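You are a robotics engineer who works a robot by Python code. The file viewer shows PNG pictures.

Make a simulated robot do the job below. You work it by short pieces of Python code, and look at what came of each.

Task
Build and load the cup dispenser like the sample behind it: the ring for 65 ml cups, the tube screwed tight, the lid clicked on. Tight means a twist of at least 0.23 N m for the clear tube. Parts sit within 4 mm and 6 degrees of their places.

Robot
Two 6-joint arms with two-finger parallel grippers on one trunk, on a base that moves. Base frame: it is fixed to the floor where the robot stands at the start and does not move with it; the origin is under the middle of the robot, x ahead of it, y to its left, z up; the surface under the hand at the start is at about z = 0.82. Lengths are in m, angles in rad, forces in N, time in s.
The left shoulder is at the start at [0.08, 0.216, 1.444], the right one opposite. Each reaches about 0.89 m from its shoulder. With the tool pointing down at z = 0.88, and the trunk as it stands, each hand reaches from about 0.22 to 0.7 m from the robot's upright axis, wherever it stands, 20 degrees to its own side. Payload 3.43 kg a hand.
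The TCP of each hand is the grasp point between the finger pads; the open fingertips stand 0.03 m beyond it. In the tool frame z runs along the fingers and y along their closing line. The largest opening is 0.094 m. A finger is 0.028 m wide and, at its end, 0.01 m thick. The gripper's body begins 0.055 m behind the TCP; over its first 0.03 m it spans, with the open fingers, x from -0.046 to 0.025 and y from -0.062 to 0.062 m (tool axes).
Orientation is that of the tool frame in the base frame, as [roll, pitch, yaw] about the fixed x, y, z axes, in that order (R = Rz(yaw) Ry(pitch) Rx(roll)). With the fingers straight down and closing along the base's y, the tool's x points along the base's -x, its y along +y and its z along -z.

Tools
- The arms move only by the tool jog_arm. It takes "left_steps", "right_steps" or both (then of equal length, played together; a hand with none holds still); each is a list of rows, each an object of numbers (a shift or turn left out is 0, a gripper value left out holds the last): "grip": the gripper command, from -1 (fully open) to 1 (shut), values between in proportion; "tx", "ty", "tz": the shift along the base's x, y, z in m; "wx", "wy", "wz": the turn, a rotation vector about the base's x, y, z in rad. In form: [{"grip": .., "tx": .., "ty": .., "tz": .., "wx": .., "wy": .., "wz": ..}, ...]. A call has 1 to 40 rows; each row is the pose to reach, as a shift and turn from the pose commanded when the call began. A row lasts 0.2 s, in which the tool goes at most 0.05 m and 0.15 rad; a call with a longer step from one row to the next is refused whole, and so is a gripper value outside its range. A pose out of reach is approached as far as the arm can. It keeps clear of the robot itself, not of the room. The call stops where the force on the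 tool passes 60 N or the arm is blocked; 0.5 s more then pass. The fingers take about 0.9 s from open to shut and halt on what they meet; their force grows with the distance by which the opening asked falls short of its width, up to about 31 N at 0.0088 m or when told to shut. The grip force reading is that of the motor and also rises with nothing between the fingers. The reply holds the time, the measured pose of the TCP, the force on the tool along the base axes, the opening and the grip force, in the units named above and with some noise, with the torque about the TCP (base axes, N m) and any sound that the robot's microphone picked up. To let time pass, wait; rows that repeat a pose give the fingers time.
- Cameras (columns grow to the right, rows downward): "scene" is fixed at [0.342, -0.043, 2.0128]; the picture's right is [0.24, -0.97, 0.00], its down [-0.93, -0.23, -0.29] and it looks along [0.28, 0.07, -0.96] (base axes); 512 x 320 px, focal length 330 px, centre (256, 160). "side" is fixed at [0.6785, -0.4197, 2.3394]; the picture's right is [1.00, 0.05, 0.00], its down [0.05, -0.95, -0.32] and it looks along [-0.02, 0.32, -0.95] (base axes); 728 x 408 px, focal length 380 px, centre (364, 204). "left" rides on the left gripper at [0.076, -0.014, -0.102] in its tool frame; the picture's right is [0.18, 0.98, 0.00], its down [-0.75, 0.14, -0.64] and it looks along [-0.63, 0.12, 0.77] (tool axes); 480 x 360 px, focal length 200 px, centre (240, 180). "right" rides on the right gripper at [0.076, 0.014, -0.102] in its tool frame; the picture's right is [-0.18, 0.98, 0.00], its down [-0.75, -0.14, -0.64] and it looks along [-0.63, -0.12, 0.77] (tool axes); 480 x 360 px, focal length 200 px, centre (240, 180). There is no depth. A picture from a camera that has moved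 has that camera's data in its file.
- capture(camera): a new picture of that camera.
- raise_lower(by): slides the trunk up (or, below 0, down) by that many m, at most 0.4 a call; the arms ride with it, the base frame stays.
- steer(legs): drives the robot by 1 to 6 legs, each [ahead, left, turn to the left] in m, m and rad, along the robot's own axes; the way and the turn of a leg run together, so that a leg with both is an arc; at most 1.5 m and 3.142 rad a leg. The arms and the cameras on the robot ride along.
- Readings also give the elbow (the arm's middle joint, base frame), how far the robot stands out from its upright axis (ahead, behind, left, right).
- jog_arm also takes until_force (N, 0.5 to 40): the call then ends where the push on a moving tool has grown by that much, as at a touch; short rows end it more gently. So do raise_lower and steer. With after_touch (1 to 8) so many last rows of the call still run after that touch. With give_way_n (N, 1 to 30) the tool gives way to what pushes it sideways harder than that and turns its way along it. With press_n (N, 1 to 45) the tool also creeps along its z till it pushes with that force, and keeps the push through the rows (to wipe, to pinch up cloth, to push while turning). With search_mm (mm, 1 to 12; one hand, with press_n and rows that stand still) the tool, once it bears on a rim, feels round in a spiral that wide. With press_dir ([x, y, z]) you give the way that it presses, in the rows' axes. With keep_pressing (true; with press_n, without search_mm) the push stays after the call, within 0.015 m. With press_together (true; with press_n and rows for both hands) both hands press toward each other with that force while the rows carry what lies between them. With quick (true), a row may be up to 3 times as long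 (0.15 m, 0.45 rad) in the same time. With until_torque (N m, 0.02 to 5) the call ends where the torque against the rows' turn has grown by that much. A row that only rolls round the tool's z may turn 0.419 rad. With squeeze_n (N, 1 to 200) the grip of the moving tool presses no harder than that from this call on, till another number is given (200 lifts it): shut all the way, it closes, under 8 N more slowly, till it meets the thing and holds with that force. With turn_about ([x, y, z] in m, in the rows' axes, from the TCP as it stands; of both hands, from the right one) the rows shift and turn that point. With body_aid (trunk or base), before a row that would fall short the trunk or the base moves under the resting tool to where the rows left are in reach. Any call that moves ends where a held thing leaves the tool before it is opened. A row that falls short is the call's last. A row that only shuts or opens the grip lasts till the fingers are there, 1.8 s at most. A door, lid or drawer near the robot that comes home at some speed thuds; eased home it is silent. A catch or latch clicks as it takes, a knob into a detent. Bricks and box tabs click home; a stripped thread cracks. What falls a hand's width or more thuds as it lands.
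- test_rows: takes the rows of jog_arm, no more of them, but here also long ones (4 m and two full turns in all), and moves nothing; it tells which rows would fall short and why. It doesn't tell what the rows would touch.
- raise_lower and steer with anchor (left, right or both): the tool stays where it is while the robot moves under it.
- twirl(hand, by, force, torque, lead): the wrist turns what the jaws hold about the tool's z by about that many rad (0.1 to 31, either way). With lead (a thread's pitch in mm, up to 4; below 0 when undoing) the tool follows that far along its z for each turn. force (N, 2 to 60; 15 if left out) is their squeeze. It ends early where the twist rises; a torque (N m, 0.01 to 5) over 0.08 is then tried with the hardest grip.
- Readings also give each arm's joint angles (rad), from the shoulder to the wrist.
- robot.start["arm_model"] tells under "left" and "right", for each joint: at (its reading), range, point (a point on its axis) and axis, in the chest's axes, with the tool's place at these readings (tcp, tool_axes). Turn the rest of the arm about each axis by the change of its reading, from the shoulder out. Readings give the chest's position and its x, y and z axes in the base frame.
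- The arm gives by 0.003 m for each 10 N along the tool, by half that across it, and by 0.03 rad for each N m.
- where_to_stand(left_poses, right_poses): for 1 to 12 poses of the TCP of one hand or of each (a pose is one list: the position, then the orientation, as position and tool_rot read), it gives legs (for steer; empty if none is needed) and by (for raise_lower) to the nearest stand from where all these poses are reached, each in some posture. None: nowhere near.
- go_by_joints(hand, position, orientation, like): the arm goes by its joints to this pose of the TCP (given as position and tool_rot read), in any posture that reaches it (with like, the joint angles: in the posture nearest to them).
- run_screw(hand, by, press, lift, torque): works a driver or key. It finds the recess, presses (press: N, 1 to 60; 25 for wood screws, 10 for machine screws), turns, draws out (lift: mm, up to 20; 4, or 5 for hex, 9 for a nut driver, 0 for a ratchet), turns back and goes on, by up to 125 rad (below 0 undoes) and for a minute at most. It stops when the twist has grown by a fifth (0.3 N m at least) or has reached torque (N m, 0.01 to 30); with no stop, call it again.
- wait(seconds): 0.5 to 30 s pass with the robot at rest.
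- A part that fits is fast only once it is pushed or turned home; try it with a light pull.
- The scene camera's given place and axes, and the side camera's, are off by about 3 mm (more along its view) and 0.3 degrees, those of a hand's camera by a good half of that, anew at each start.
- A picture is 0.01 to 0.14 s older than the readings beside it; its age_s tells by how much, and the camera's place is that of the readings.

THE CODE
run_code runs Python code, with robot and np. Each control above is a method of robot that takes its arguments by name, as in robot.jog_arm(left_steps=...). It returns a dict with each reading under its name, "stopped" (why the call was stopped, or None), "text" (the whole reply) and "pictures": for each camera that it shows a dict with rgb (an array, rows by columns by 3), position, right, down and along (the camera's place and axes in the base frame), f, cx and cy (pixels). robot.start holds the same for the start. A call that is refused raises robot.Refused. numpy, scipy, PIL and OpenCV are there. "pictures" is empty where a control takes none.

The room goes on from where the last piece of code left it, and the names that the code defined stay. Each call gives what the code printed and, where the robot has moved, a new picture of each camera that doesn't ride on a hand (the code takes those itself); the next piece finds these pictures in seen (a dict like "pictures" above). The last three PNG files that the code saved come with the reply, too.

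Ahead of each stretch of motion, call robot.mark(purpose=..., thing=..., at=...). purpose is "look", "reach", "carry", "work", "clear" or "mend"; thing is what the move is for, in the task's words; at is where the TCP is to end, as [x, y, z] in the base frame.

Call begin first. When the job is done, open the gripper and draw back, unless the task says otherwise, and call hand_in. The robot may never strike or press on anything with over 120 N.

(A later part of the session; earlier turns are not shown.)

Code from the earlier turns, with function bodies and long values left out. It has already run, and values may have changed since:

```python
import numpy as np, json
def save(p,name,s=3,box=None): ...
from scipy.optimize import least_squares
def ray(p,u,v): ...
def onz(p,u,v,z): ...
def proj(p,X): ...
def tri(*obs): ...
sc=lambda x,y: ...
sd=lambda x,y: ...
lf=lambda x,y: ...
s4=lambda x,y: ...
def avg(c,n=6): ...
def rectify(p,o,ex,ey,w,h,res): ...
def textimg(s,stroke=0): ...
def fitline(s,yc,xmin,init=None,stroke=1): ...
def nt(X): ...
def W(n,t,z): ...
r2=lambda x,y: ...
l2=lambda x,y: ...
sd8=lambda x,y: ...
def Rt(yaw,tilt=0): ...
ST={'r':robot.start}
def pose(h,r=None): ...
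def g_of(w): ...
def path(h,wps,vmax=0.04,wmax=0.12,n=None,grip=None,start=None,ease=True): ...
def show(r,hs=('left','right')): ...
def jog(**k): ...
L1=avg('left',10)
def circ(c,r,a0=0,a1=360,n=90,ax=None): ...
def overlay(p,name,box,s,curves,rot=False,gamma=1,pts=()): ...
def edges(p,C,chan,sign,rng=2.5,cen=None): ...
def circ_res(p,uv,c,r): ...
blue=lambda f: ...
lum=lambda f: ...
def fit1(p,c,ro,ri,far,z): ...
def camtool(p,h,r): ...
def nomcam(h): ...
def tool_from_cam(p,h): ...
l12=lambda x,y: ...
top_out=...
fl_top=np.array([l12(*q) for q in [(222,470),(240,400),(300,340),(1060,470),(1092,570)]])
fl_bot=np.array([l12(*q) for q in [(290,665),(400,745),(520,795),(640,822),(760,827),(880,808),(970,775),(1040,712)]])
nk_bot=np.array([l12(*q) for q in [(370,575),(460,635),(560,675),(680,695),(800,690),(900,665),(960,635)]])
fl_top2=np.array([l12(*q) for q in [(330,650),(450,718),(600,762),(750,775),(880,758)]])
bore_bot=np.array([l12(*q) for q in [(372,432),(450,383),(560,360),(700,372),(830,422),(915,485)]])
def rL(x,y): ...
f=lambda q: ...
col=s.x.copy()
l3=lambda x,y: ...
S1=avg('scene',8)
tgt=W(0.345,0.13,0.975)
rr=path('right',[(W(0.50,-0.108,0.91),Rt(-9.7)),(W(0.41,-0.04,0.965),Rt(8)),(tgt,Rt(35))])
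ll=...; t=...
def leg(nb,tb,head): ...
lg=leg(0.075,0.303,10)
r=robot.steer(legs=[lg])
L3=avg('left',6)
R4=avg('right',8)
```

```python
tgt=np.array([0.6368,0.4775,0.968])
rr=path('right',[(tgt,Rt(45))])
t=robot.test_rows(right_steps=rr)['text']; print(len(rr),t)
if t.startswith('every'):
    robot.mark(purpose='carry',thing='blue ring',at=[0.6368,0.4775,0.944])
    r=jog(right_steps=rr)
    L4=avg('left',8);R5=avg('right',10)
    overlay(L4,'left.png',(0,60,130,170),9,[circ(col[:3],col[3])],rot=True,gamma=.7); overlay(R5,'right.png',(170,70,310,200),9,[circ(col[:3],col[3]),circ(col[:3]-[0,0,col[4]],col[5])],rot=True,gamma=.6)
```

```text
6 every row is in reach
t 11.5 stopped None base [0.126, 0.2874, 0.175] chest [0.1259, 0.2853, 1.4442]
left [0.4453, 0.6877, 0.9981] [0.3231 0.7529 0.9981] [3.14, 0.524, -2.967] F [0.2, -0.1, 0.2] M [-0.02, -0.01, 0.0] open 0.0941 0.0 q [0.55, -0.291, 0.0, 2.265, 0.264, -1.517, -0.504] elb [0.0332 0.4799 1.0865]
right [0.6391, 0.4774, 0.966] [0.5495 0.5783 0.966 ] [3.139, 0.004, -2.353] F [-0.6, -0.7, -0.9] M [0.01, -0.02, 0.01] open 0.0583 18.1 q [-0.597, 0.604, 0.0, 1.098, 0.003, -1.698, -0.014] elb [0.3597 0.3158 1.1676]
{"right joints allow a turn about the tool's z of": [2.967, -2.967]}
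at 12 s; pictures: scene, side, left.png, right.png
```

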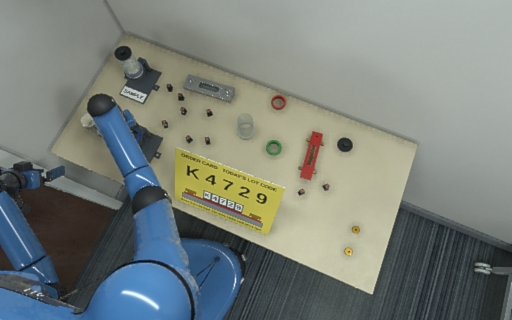

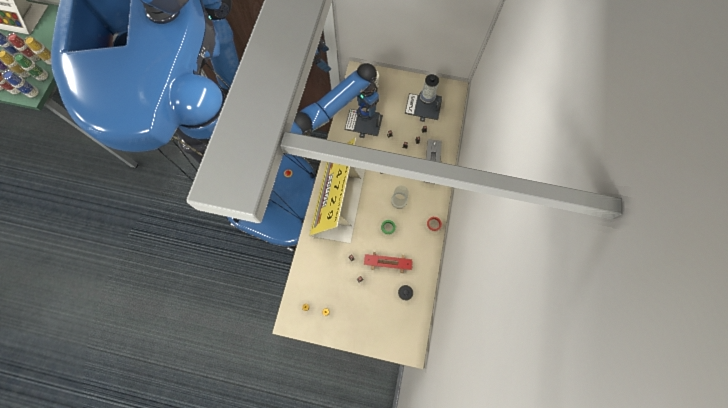

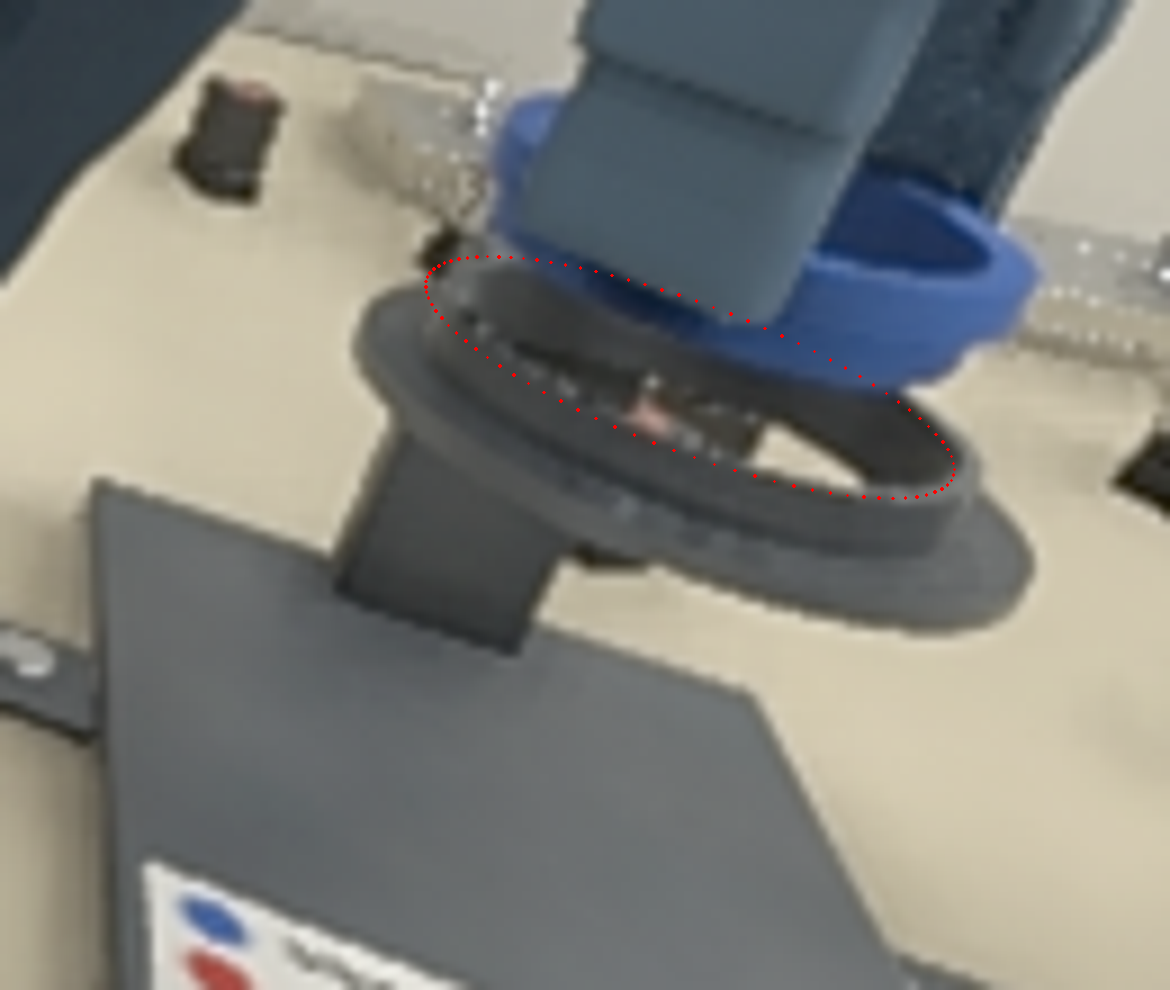

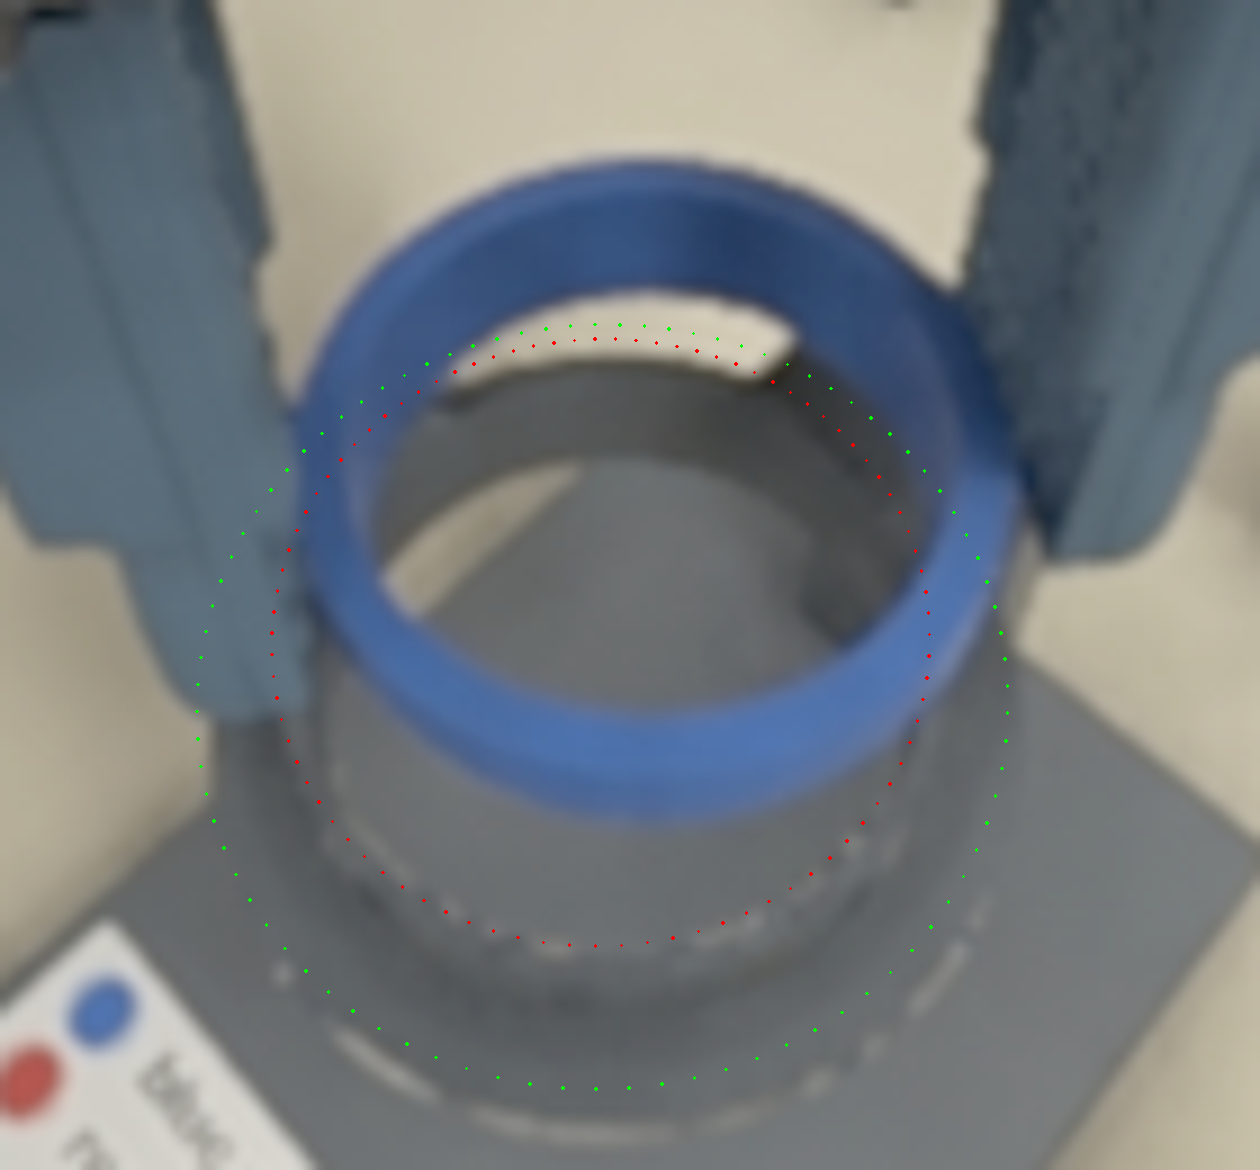

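```python
def stretch(p,name,box,s,lo,hi,curves=(),rot=True,pts=()):
    q=dict(p); q['rgb']=(np.clip((p['f32']-lo)/(hi-lo),0,1)*255).astype(np.uint8); overlay(q,name,box,s,curves,rot=rot,pts=pts)
# ring in the right picture
redc=lambda f:f[...,0]-f[...,2]
t,Rr=pose('right'); c=t+[0,0,-0.024]
for it in range(4):
    rg=[5,3,2,2][it]
    Eo=edges(R5,circ(c,.03,0,95,25),redc,1,rg,c); Ei=edges(R5,circ(c,.025,170,285,25),redc,-1,rg,c)
    Eb=edges(R5,circ(c-[0,0,.015],.025,30,70,12),redc,-1,rg,c-[0,0,.015]); Ef=edges(R5,circ(c-[0,0,.005],.03,175,280,25),redc,1,rg,c)
    Es=np.r_[edges(R5,circ(c,.03,-75,-55,8),redc,1,rg,c),edges(R5,circ(c,.03,100,112,6),redc,1,rg,c)]
    f=lambda q:np.r_[circ_res(R5,np.r_[Eo,Es],q[:3],.03),circ_res(R5,Ei,q[:3],q[3]),circ_res(R5,Eb,q[:3]-[0,0,q[4]],q[3]),circ_res(R5,Ef,q[:3]-[0,0,q[5]],.03)]
    s=least_squares(f,np.r_[c,.025,.015,.005],loss='soft_l1',f_scale=.3,x_scale=.001); c=s.x[:3]; print(s.x,np.std(s.fun))
ringfit=s.x.copy()
stretch(R5,'right.png',(170,70,310,200),9,15,85,[circ(c,.03),circ(c,ringfit[3]),circ(c-[0,0,ringfit[4]],ringfit[3])])
stretch(L4,'left.png',(10,90,100,170),13,5,130,[circ(c,.03),circ(c-[0,0,.005],.03)])
```

```text
[0.642  0.4775 0.9393 0.0249 0.0143 0.0074] 0.17600004865537325
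[0.6421 0.4775 0.9393 0.0249 0.0142 0.0075] 0.17266767698646396
[0.6421 0.4775 0.9393 0.0249 0.0142 0.0075] 0.16317922624015674
[0.642  0.4775 0.9393 0.0249 0.0142 0.0075] 0.16571285913771894
at 12 s; pictures: right.png, left.png
```

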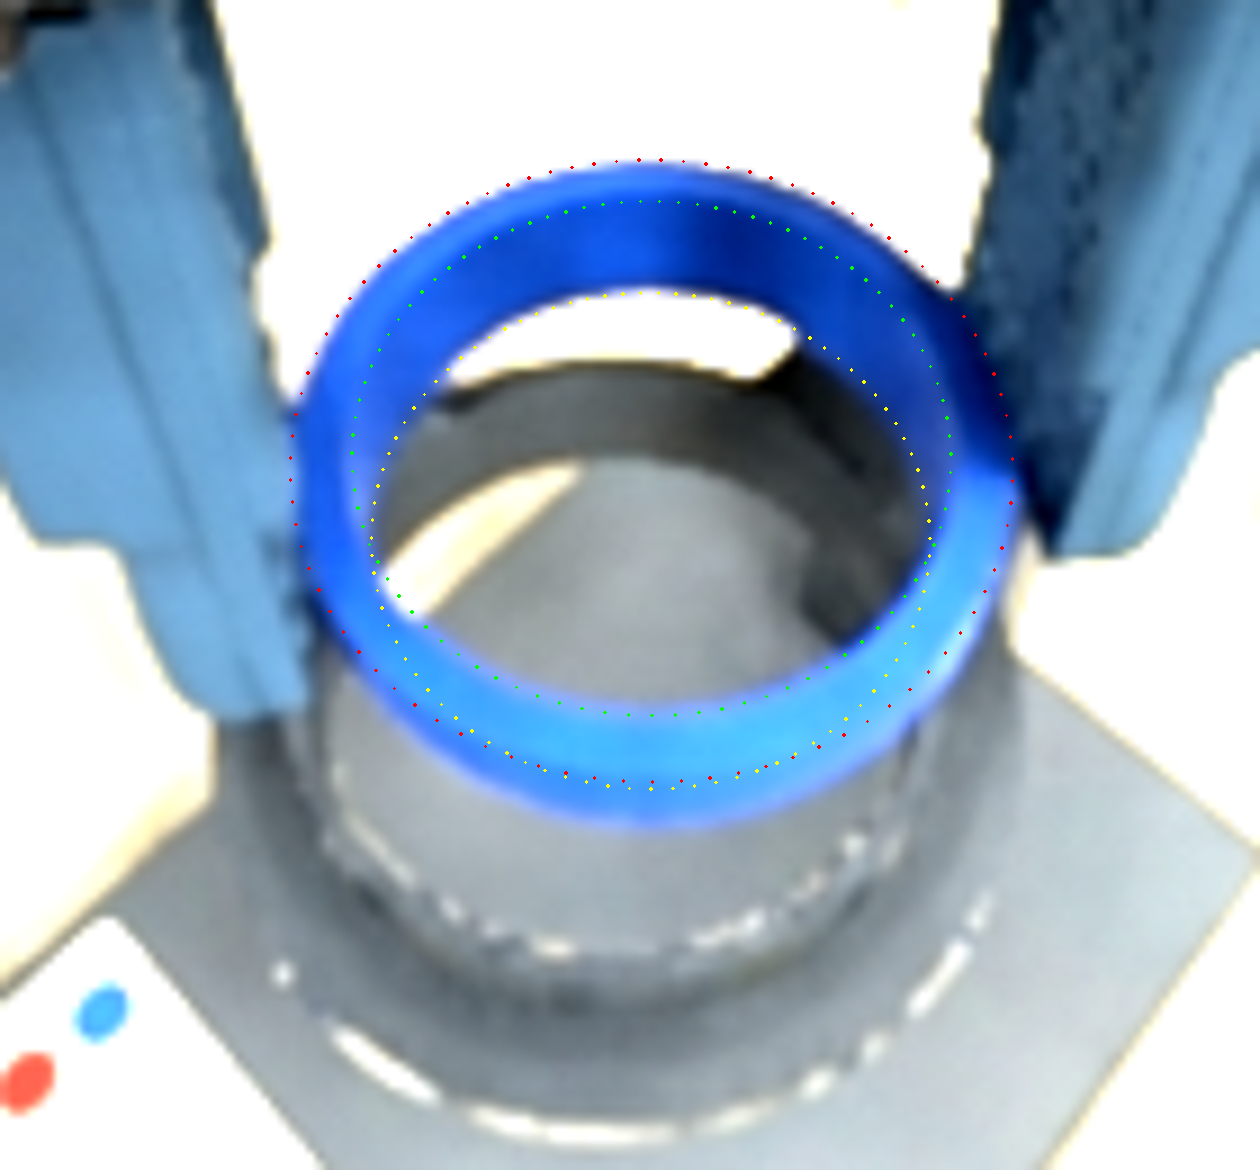

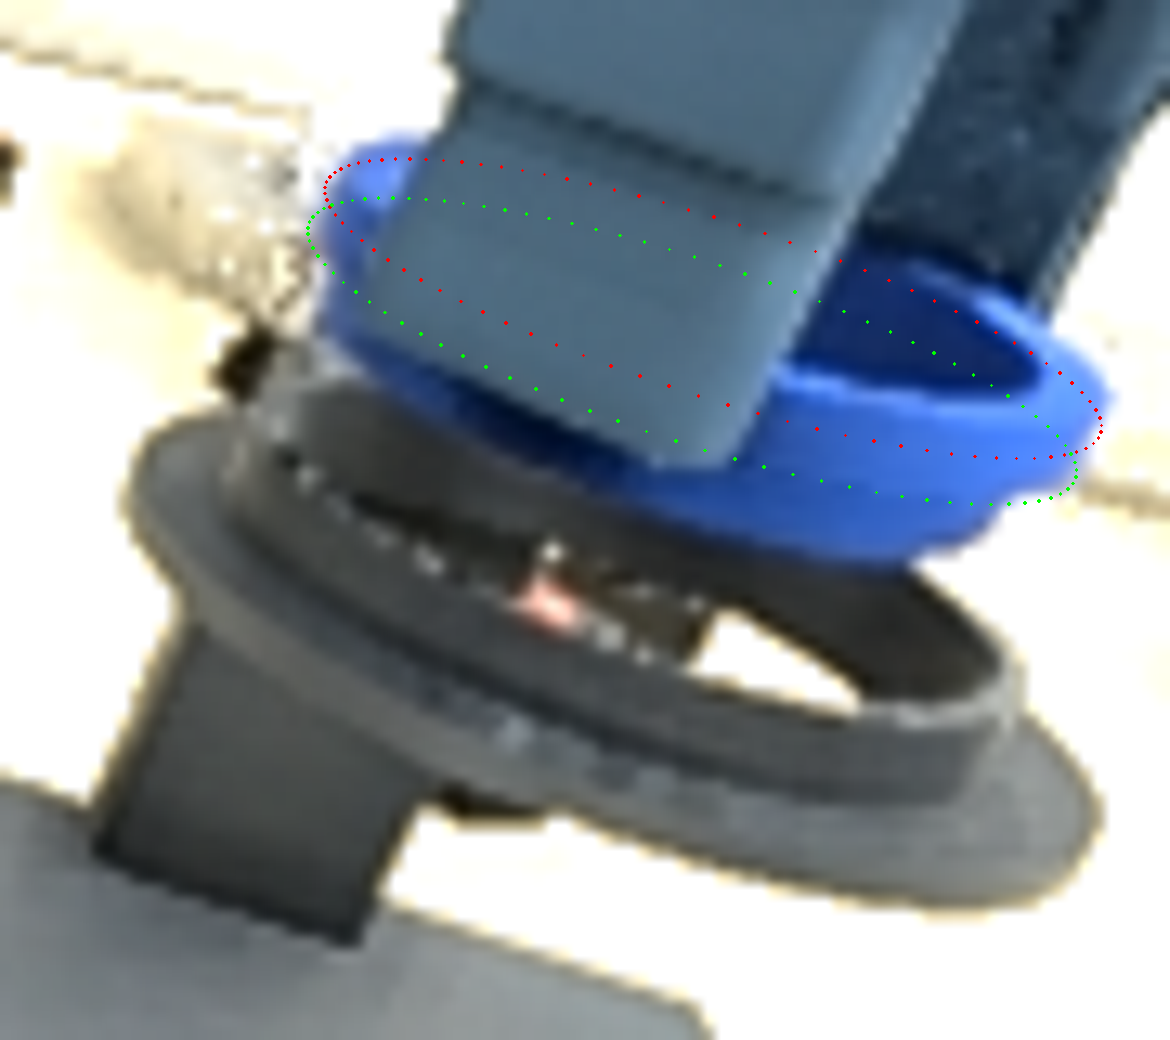

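```python
l13=lambda L_:np.array([(100-x/13,170-y/13) for x,y in L_]); r9=lambda L_:np.array([(310-x/9,200-y/9) for x,y in L_])
Lring=l13([(328,180),(355,146),(400,135),(1111,400),(1075,343),(990,278),(820,388),(900,408),(1000,419)])
Lringb=l13([(1060,485),(318,245)])
Lspig=l13([(420,415),(550,480),(700,535),(860,567),(950,555),(325,335)])
Lneck=l13([(1026,685),(1000,632),(945,585),(900,727),(980,725),(750,700),(420,560),(320,495)])
Lneckb=l13([(900,805),(750,785),(600,740),(450,675),(300,585)])
Lflt=l13([(124,490),(140,445),(190,415),(1104,815),(1080,760),(1040,715)])
Lflb=l13([(950,912),(800,892),(650,850),(1050,897),(165,580)])
Rneck=r9([(500,372),(560,360),(620,358),(690,364),(745,378),(283,715)])
Rbore=r9([(400,548),(450,505),(510,472),(570,459),(630,458),(700,470),(770,505)])
Rin=r9([(350,825),(400,875),(455,910),(552,945),(712,935),(750,920),(812,882),(853,843),(326,720)])
Rfl=r9([(213,740),(213,785),(1012,640),(1035,560)])
Rflb=r9([(283,972),(350,1045),(420,1090),(520,1125),(620,1134),(720,1120),(818,1082),(873,1048),(940,975),(980,912)])
def sh(p,d): q=dict(p); q['position']=p['position']+d; return q
Z=lambda c,h:np.r_[c[:2],c[2]-h]
def f(q):
    cr,cc,dl,d1=q[0:3],q[3:6],q[6:9],q[9:12]; rr_,rn,rf,rb,hn,hf,rs=q[12:19]
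    A_=sh(L4,dl);B_=sh(L1,d1)
    return np.r_[circ_res(R5,np.r_[Eo,Es],cr,rr_)*.6,circ_res(R5,Ei,cr,rr_*.83)*.6,circ_res(R5,Ef,Z(cr,q[19]),rr_)*.6,
      circ_res(A_,Lring,cr,rr_),circ_res(A_,Lringb,Z(cr,q[19]),rr_),circ_res(A_,Lspig,Z(cr,q[20]),rs),circ_res(R5,Eb,Z(cr,q[20]),rr_*.83)*.6,
      circ_res(A_,Lneck,cc,rn),circ_res(A_,Lneckb,Z(cc,hn),rn),circ_res(A_,Lflt,Z(cc,hn),rf),circ_res(A_,Lflb,Z(cc,hf),rf),
      circ_res(R5,Rneck,cc,rn),circ_res(R5,Rbore,Z(cc,hf),rb),circ_res(R5,Rin,cc,rb)*.5,circ_res(R5,Rfl,Z(cc,hn),rf),circ_res(R5,Rflb,Z(cc,hf),rf)*.4,
      circ_res(B_,top_out,cc,rn),circ_res(B_,np.r_[fl_top,fl_top2],Z(cc,hn),rf),circ_res(B_,nk_bot,Z(cc,hn),rn),circ_res(B_,fl_bot,Z(cc,hf),rf),circ_res(B_,bore_bot,Z(cc,hf),rb),
      dl/.003*.3,d1/.003*.3,(rr_-.0298)/.0004*.3]
s=least_squares(f,np.r_[ringfit[:3],col[:3],np.zeros(6),.03,.0305,.039,.028,.01,.015,.027,.007,.015],x_scale=.001,loss='soft_l1',f_scale=.4)
q=s.x; print('ring',q[:3],'collar',q[3:6],'dl',q[6:9],q[9:12],'shape',q[12:],np.std(s.fun)); print('offset',q[3:6]-q[:3])
J=s.jac; C=np.linalg.inv(J.T@J)*.35**2; print('sd',[np.sqrt(C[i,i]+C[i+3,i+3]-2*C[i,i+3]) for i in range(3)])
jf=q.copy(); cc=q[3:6]; cr=q[:3]
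stretch(R5,'right.png',(170,70,310,200),9,15,110,[circ(cc,q[13]),circ(Z(cc,q[17]),q[15]),circ(Z(cc,q[16]),q[14]),circ(cr,q[12])])
stretch(sh(L4,q[6:9]),'left.png',(10,90,100,170),13,5,190,[circ(cc,q[13]),circ(Z(cr,q[20]),q[18]),circ(Z(cc,q[16]),q[14]),circ(cr,q[12])])
```

```text
ring [0.6413 0.477  0.9409] collar [0.6359 0.4772 0.9125] dl [-0.0008 -0.0003 -0.0017] [-0.0017 -0.0024 -0.0005] shape [0.0297 0.0309 0.0393 0.0284 0.0095 0.0146 0.0333 0.0075 0.0142] 0.47185427330709756
offset [-0.0053  0.0002 -0.0283]
sd [np.float64(0.00023824080236140312), np.float64(0.0001584660712810474), np.float64(0.0004192382721625317)]
at 12 s; pictures: right.png, left.png
```

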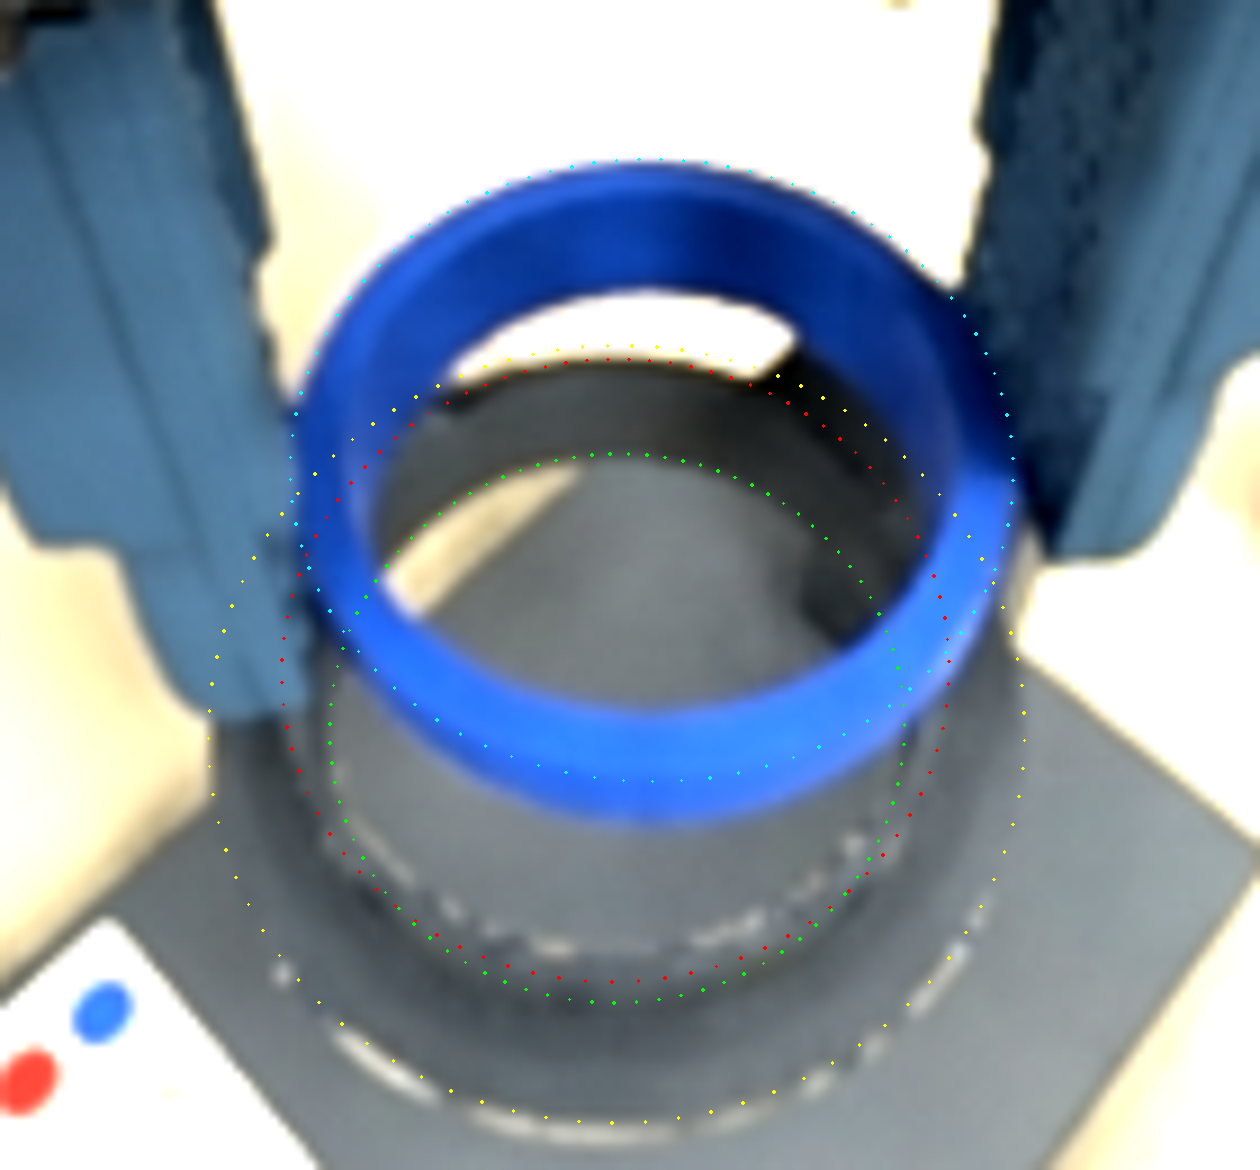

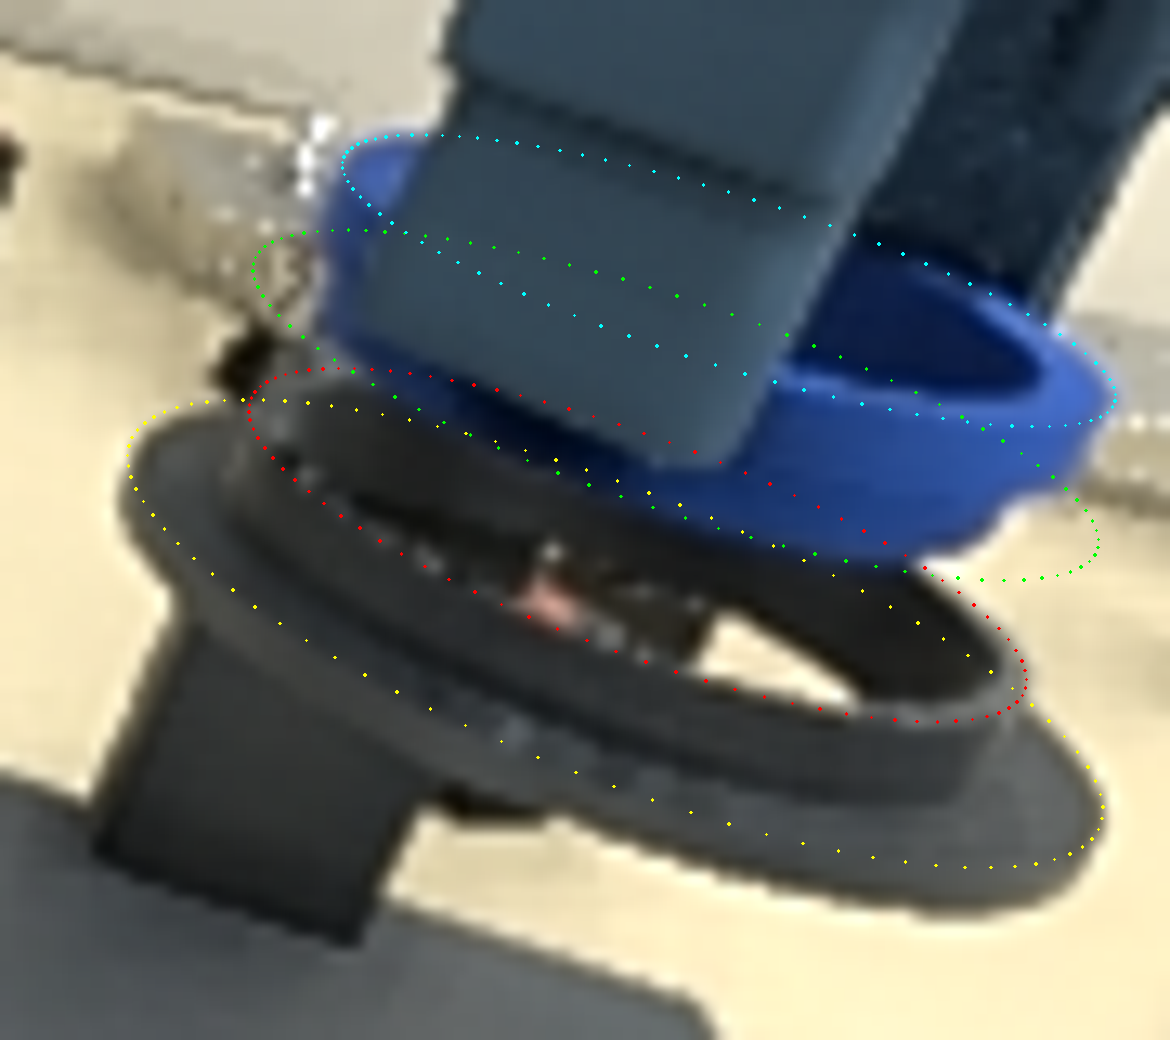

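```python
Lspig=l13([(420,415),(550,480),(700,535),(860,567),(930,558),(975,540),(325,335)])
Lring=l13([(330,175),(355,146),(400,135),(1108,400),(1075,343),(990,278),(820,388),(900,408),(1000,419)])
def f2(q):
    cr,cc,dl,d1=q[0:3],q[3:6],q[6:9],q[9:12]; rr_,rn,rf,rb,hn,hf,rs=q[12:19]
    A_=sh(L4,dl);B_=sh(L1,d1)
    return np.r_[circ_res(R5,np.r_[Eo,Es],cr,rr_)*.5,circ_res(R5,Ei,cr,rr_*.83)*.5,
      circ_res(A_,Lring,cr,rr_),circ_res(A_,Lringb,Z(cr,q[19]),rr_),circ_res(A_,Lspig,Z(cr,q[20]),rs),
      circ_res(A_,Lneck,cc,rn),circ_res(A_,Lneckb,Z(cc,hn),rn),circ_res(A_,Lflt,Z(cc,hn),rf),circ_res(A_,Lflb,Z(cc,hf),rf),
      circ_res(R5,Rneck,cc,rn),circ_res(R5,Rbore,Z(cc,hf),rb),circ_res(R5,Rin,cc,rb)*.5,circ_res(R5,Rfl,Z(cc,hn),rf),circ_res(R5,Rflb,Z(cc,hf),rf)*.4,
      circ_res(B_,top_out,cc,rn),circ_res(B_,np.r_[fl_top,fl_top2],Z(cc,hn),rf),circ_res(B_,nk_bot,Z(cc,hn),rn),circ_res(B_,fl_bot,Z(cc,hf),rf),circ_res(B_,bore_bot,Z(cc,hf),rb),
      dl/.003*.3,d1/.003*.3,(rr_-.0298)/.0004*.3]
q0=jf.copy(); q0[18]=.027;q0[20]=.017
s=least_squares(f2,q0,x_scale=.001,loss='soft_l1',f_scale=.4); q=s.x; jf=q.copy()
print('ring',q[:3],'collar',q[3:6],'dl',q[6:9],q[9:12],'shape',q[12:],np.std(s.fun)); off=q[3:6]-q[:3]; print('offset',off)
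assert abs(off[0]+.0053)<.0015 and abs(off[1])<.0015
p0,_=pose('right'); robot.mark(purpose='carry',thing='blue ring',at=(p0+[off[0],off[1],-0.021]).tolist())
rows=[dict(tx=off[0],ty=off[1],tz=z) for z in [-0.003,-0.007,-0.010,-0.013,-0.016,-0.018,-0.020,-0.022,-0.024]]
r=jog(right_steps=rows,until_force=4)
L5=avg('left',8);R6=avg('right',8)
stretch(R6,'right.png',(170,70,310,200),8,5,140); stretch(L5,'left.png',(10,90,100,170),12,5,190)
```

```text
ring [0.6411 0.4769 0.9411] collar [0.6359 0.4772 0.9125] dl [-0.001  -0.0003 -0.0016] [-0.0018 -0.0024 -0.0004] shape [0.0296 0.0309 0.0393 0.0284 0.0095 0.0146 0.026  0.008  0.0181] 0.4746028932180646
offset [-0.0052  0.0003 -0.0285]
t 14.1 stopped stopped in row 9 (right hand): the force on the tool changed by as much as was asked; the commanded pose now lies on the row's line, as far along as the tool got base [0.126, 0.2874, 0.175] chest [0.1263, 0.2856, 1.4442]
left [0.4456, 0.6879, 0.9979] [0.3233 0.7531 0.9979] [3.14, 0.524, -2.967] F [-1.3, 0.5, 0.6] M [0.03, -0.02, -0.01] open 0.0941 0.1 q [0.55, -0.291, 0.0, 2.265, 0.264, -1.517, -0.504] elb [0.0332 0.4799 1.0865]
right [0.6328, 0.4777, 0.9469] [0.5433 0.5775 0.9469] [-3.139, 0.004, -2.353] F [0.5, 0.0, 1.1] M [-0.02, -0.05, -0.03] open 0.0583 18.5 q [-0.609, 0.588, 0.0, 1.065, -0.002, -1.648, -0.003] elb [0.3579 0.3149 1.1644]
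{"right joints allow a turn about the tool's z of": [2.967, -2.967], 'stopped in row 9 (right hand)': "the force on the tool changed by as much as was asked; the commanded pose now lies on the row's line, as far along as the tool got"}
at 14 s; pictures: scene, side, right.png, left.png
```

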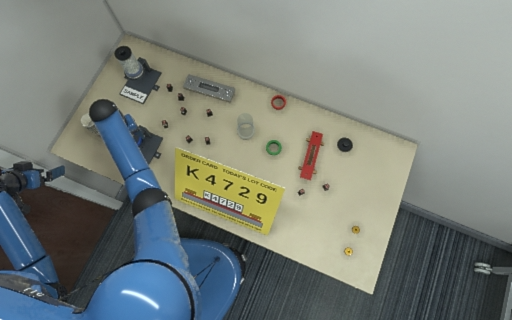

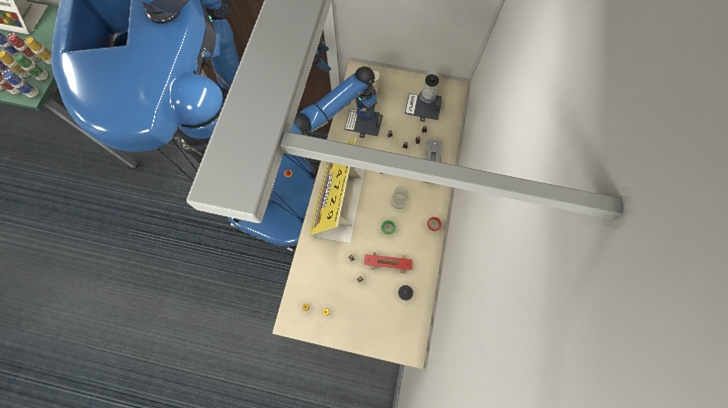

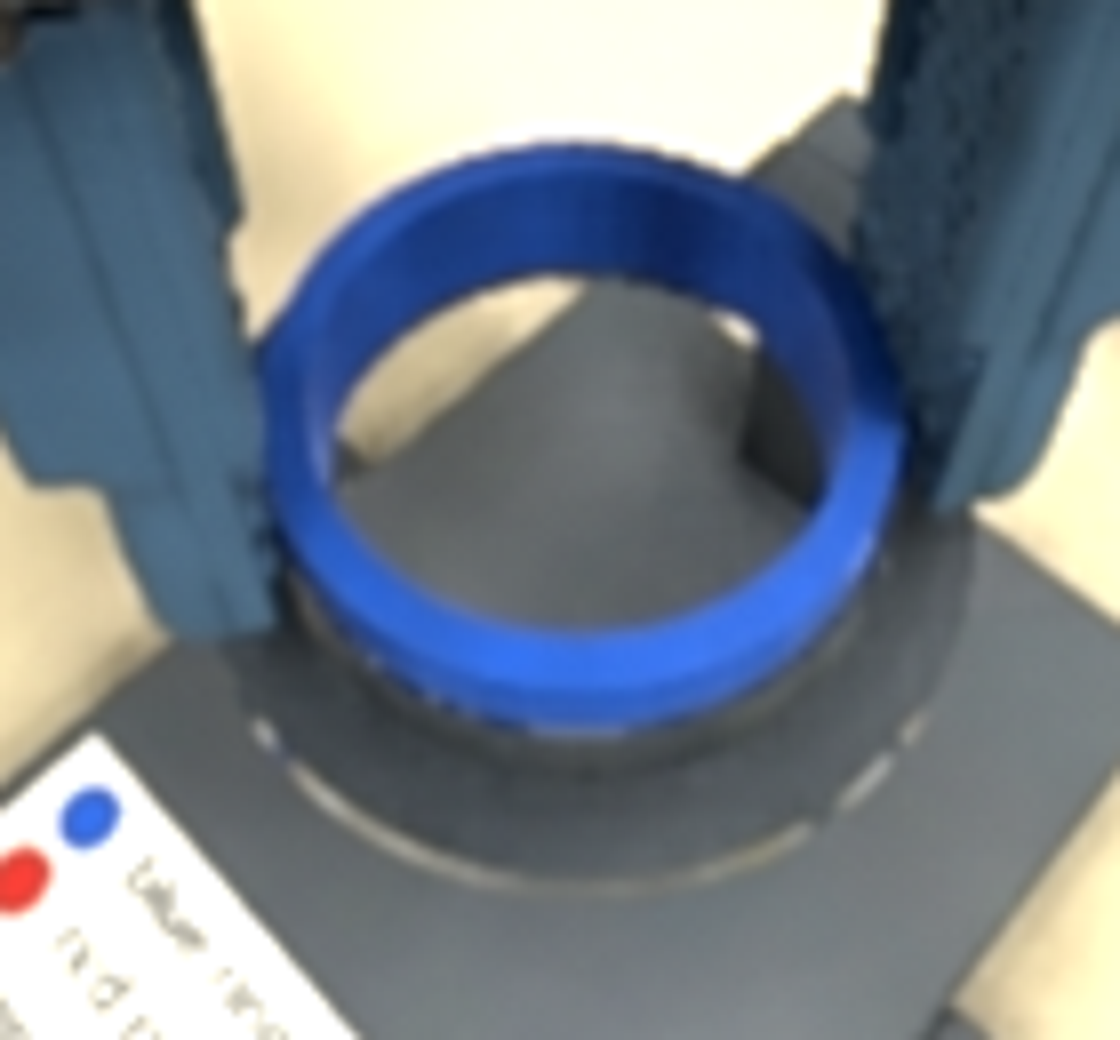

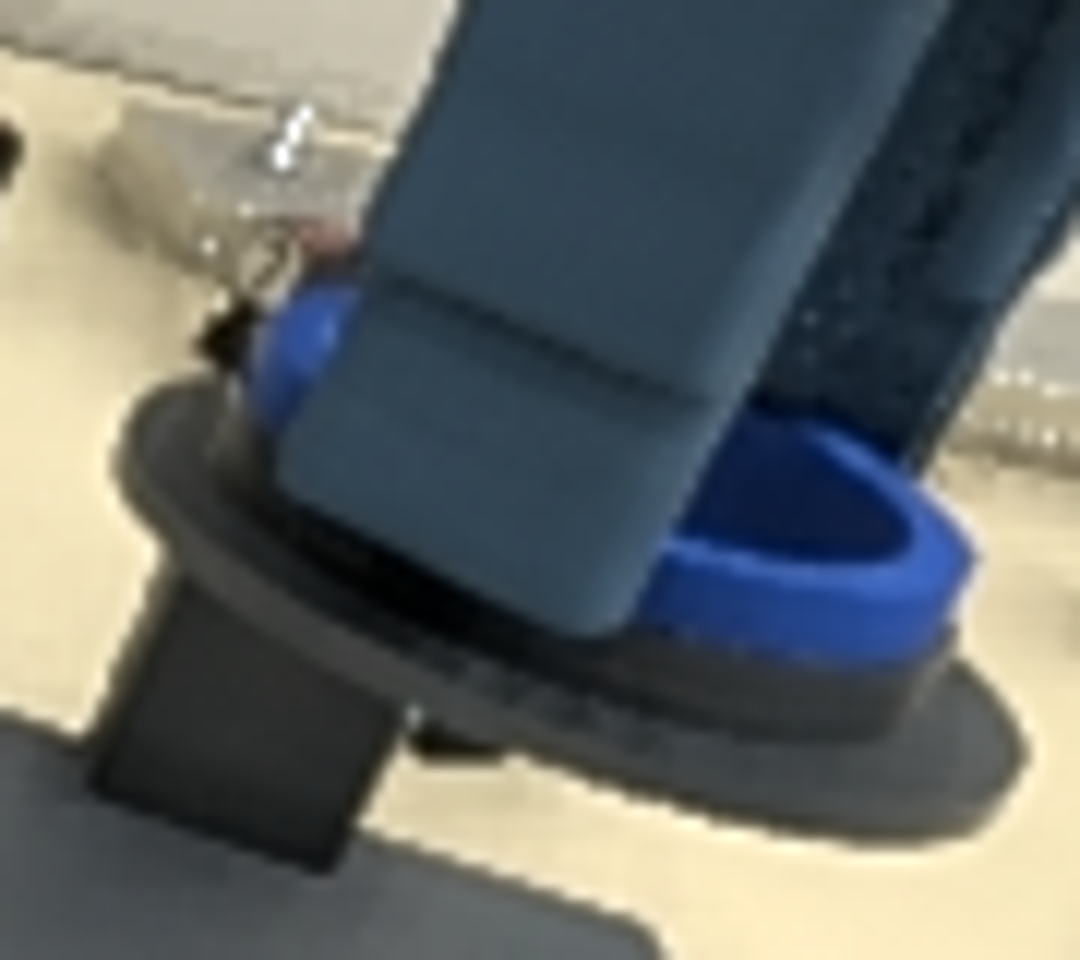

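```python
ringTCP=pose('right')[0].copy()
robot.mark(purpose='clear',thing='blue ring',at=(ringTCP+[0,0,0.03]).tolist())
g=g_of(0.08)
r=jog(right_steps=[dict(grip=g),dict(grip=g,tz=0.012),dict(grip=g_of(0.088),tz=0.03)])
L6=avg('left',8);R7=avg('right',8)
stretch(R7,'right.png',(170,60,310,190),7,5,140); stretch(L6,'left.png',(10,90,100,170),11,5,190)
for z in [0.82]:
    print('tube bottom',onz(*s4(823,445),z),onz(*sd(556,1020),z),onz(L1,104/3,412/3,z))
print('collar by scene',onz(S1,70+755/12,105+427/12,0.9125))
print('ring start by fixed',onz(*s4(1077,838),0.836),onz(*sd8(237,757),0.836))
overlay(L1,'l.png',(0,115,70,205),11,[circ([0.798,0.111,0.82],.034),circ([0.798,0.111,0.93],.03)],rot=True)
```

```text
t 15.7 stopped None base [0.126, 0.2874, 0.175] chest [0.1237, 0.286, 1.443]
left [0.4457, 0.688, 0.9979] [0.3234 0.7533 0.9979] [3.14, 0.524, -2.967] F [1.3, 0.6, -0.5] M [0.02, -0.05, -0.01] open 0.0941 0.1 q [0.55, -0.291, 0.0, 2.265, 0.264, -1.517, -0.504] elb [0.0332 0.4799 1.0865]
right [0.6323, 0.4769, 0.978] [0.5429 0.5766 0.978 ] [-3.139, 0.004, -2.353] F [0.5, 0.0, -0.2] M [0.02, 0.03, 0.0] open 0.0882 0.1 q [-0.606, 0.586, 0.0, 1.164, -0.002, -1.747, -0.007] elb [0.3588 0.3162 1.1628]
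{"right joints allow a turn about the tool's z of": [2.967, -2.967]}
tube bottom [0.8012 0.1092 0.82  ] [0.801  0.1163 0.82  ] [0.7945 0.1107 0.82  ]
collar by scene [0.6368 0.4775 0.9125]
ring start by fixed [ 0.4891 -0.199   0.836 ] [ 0.4916 -0.1934  0.836 ]
at 16 s; pictures: scene, side, right.png, left.png, l.png
```

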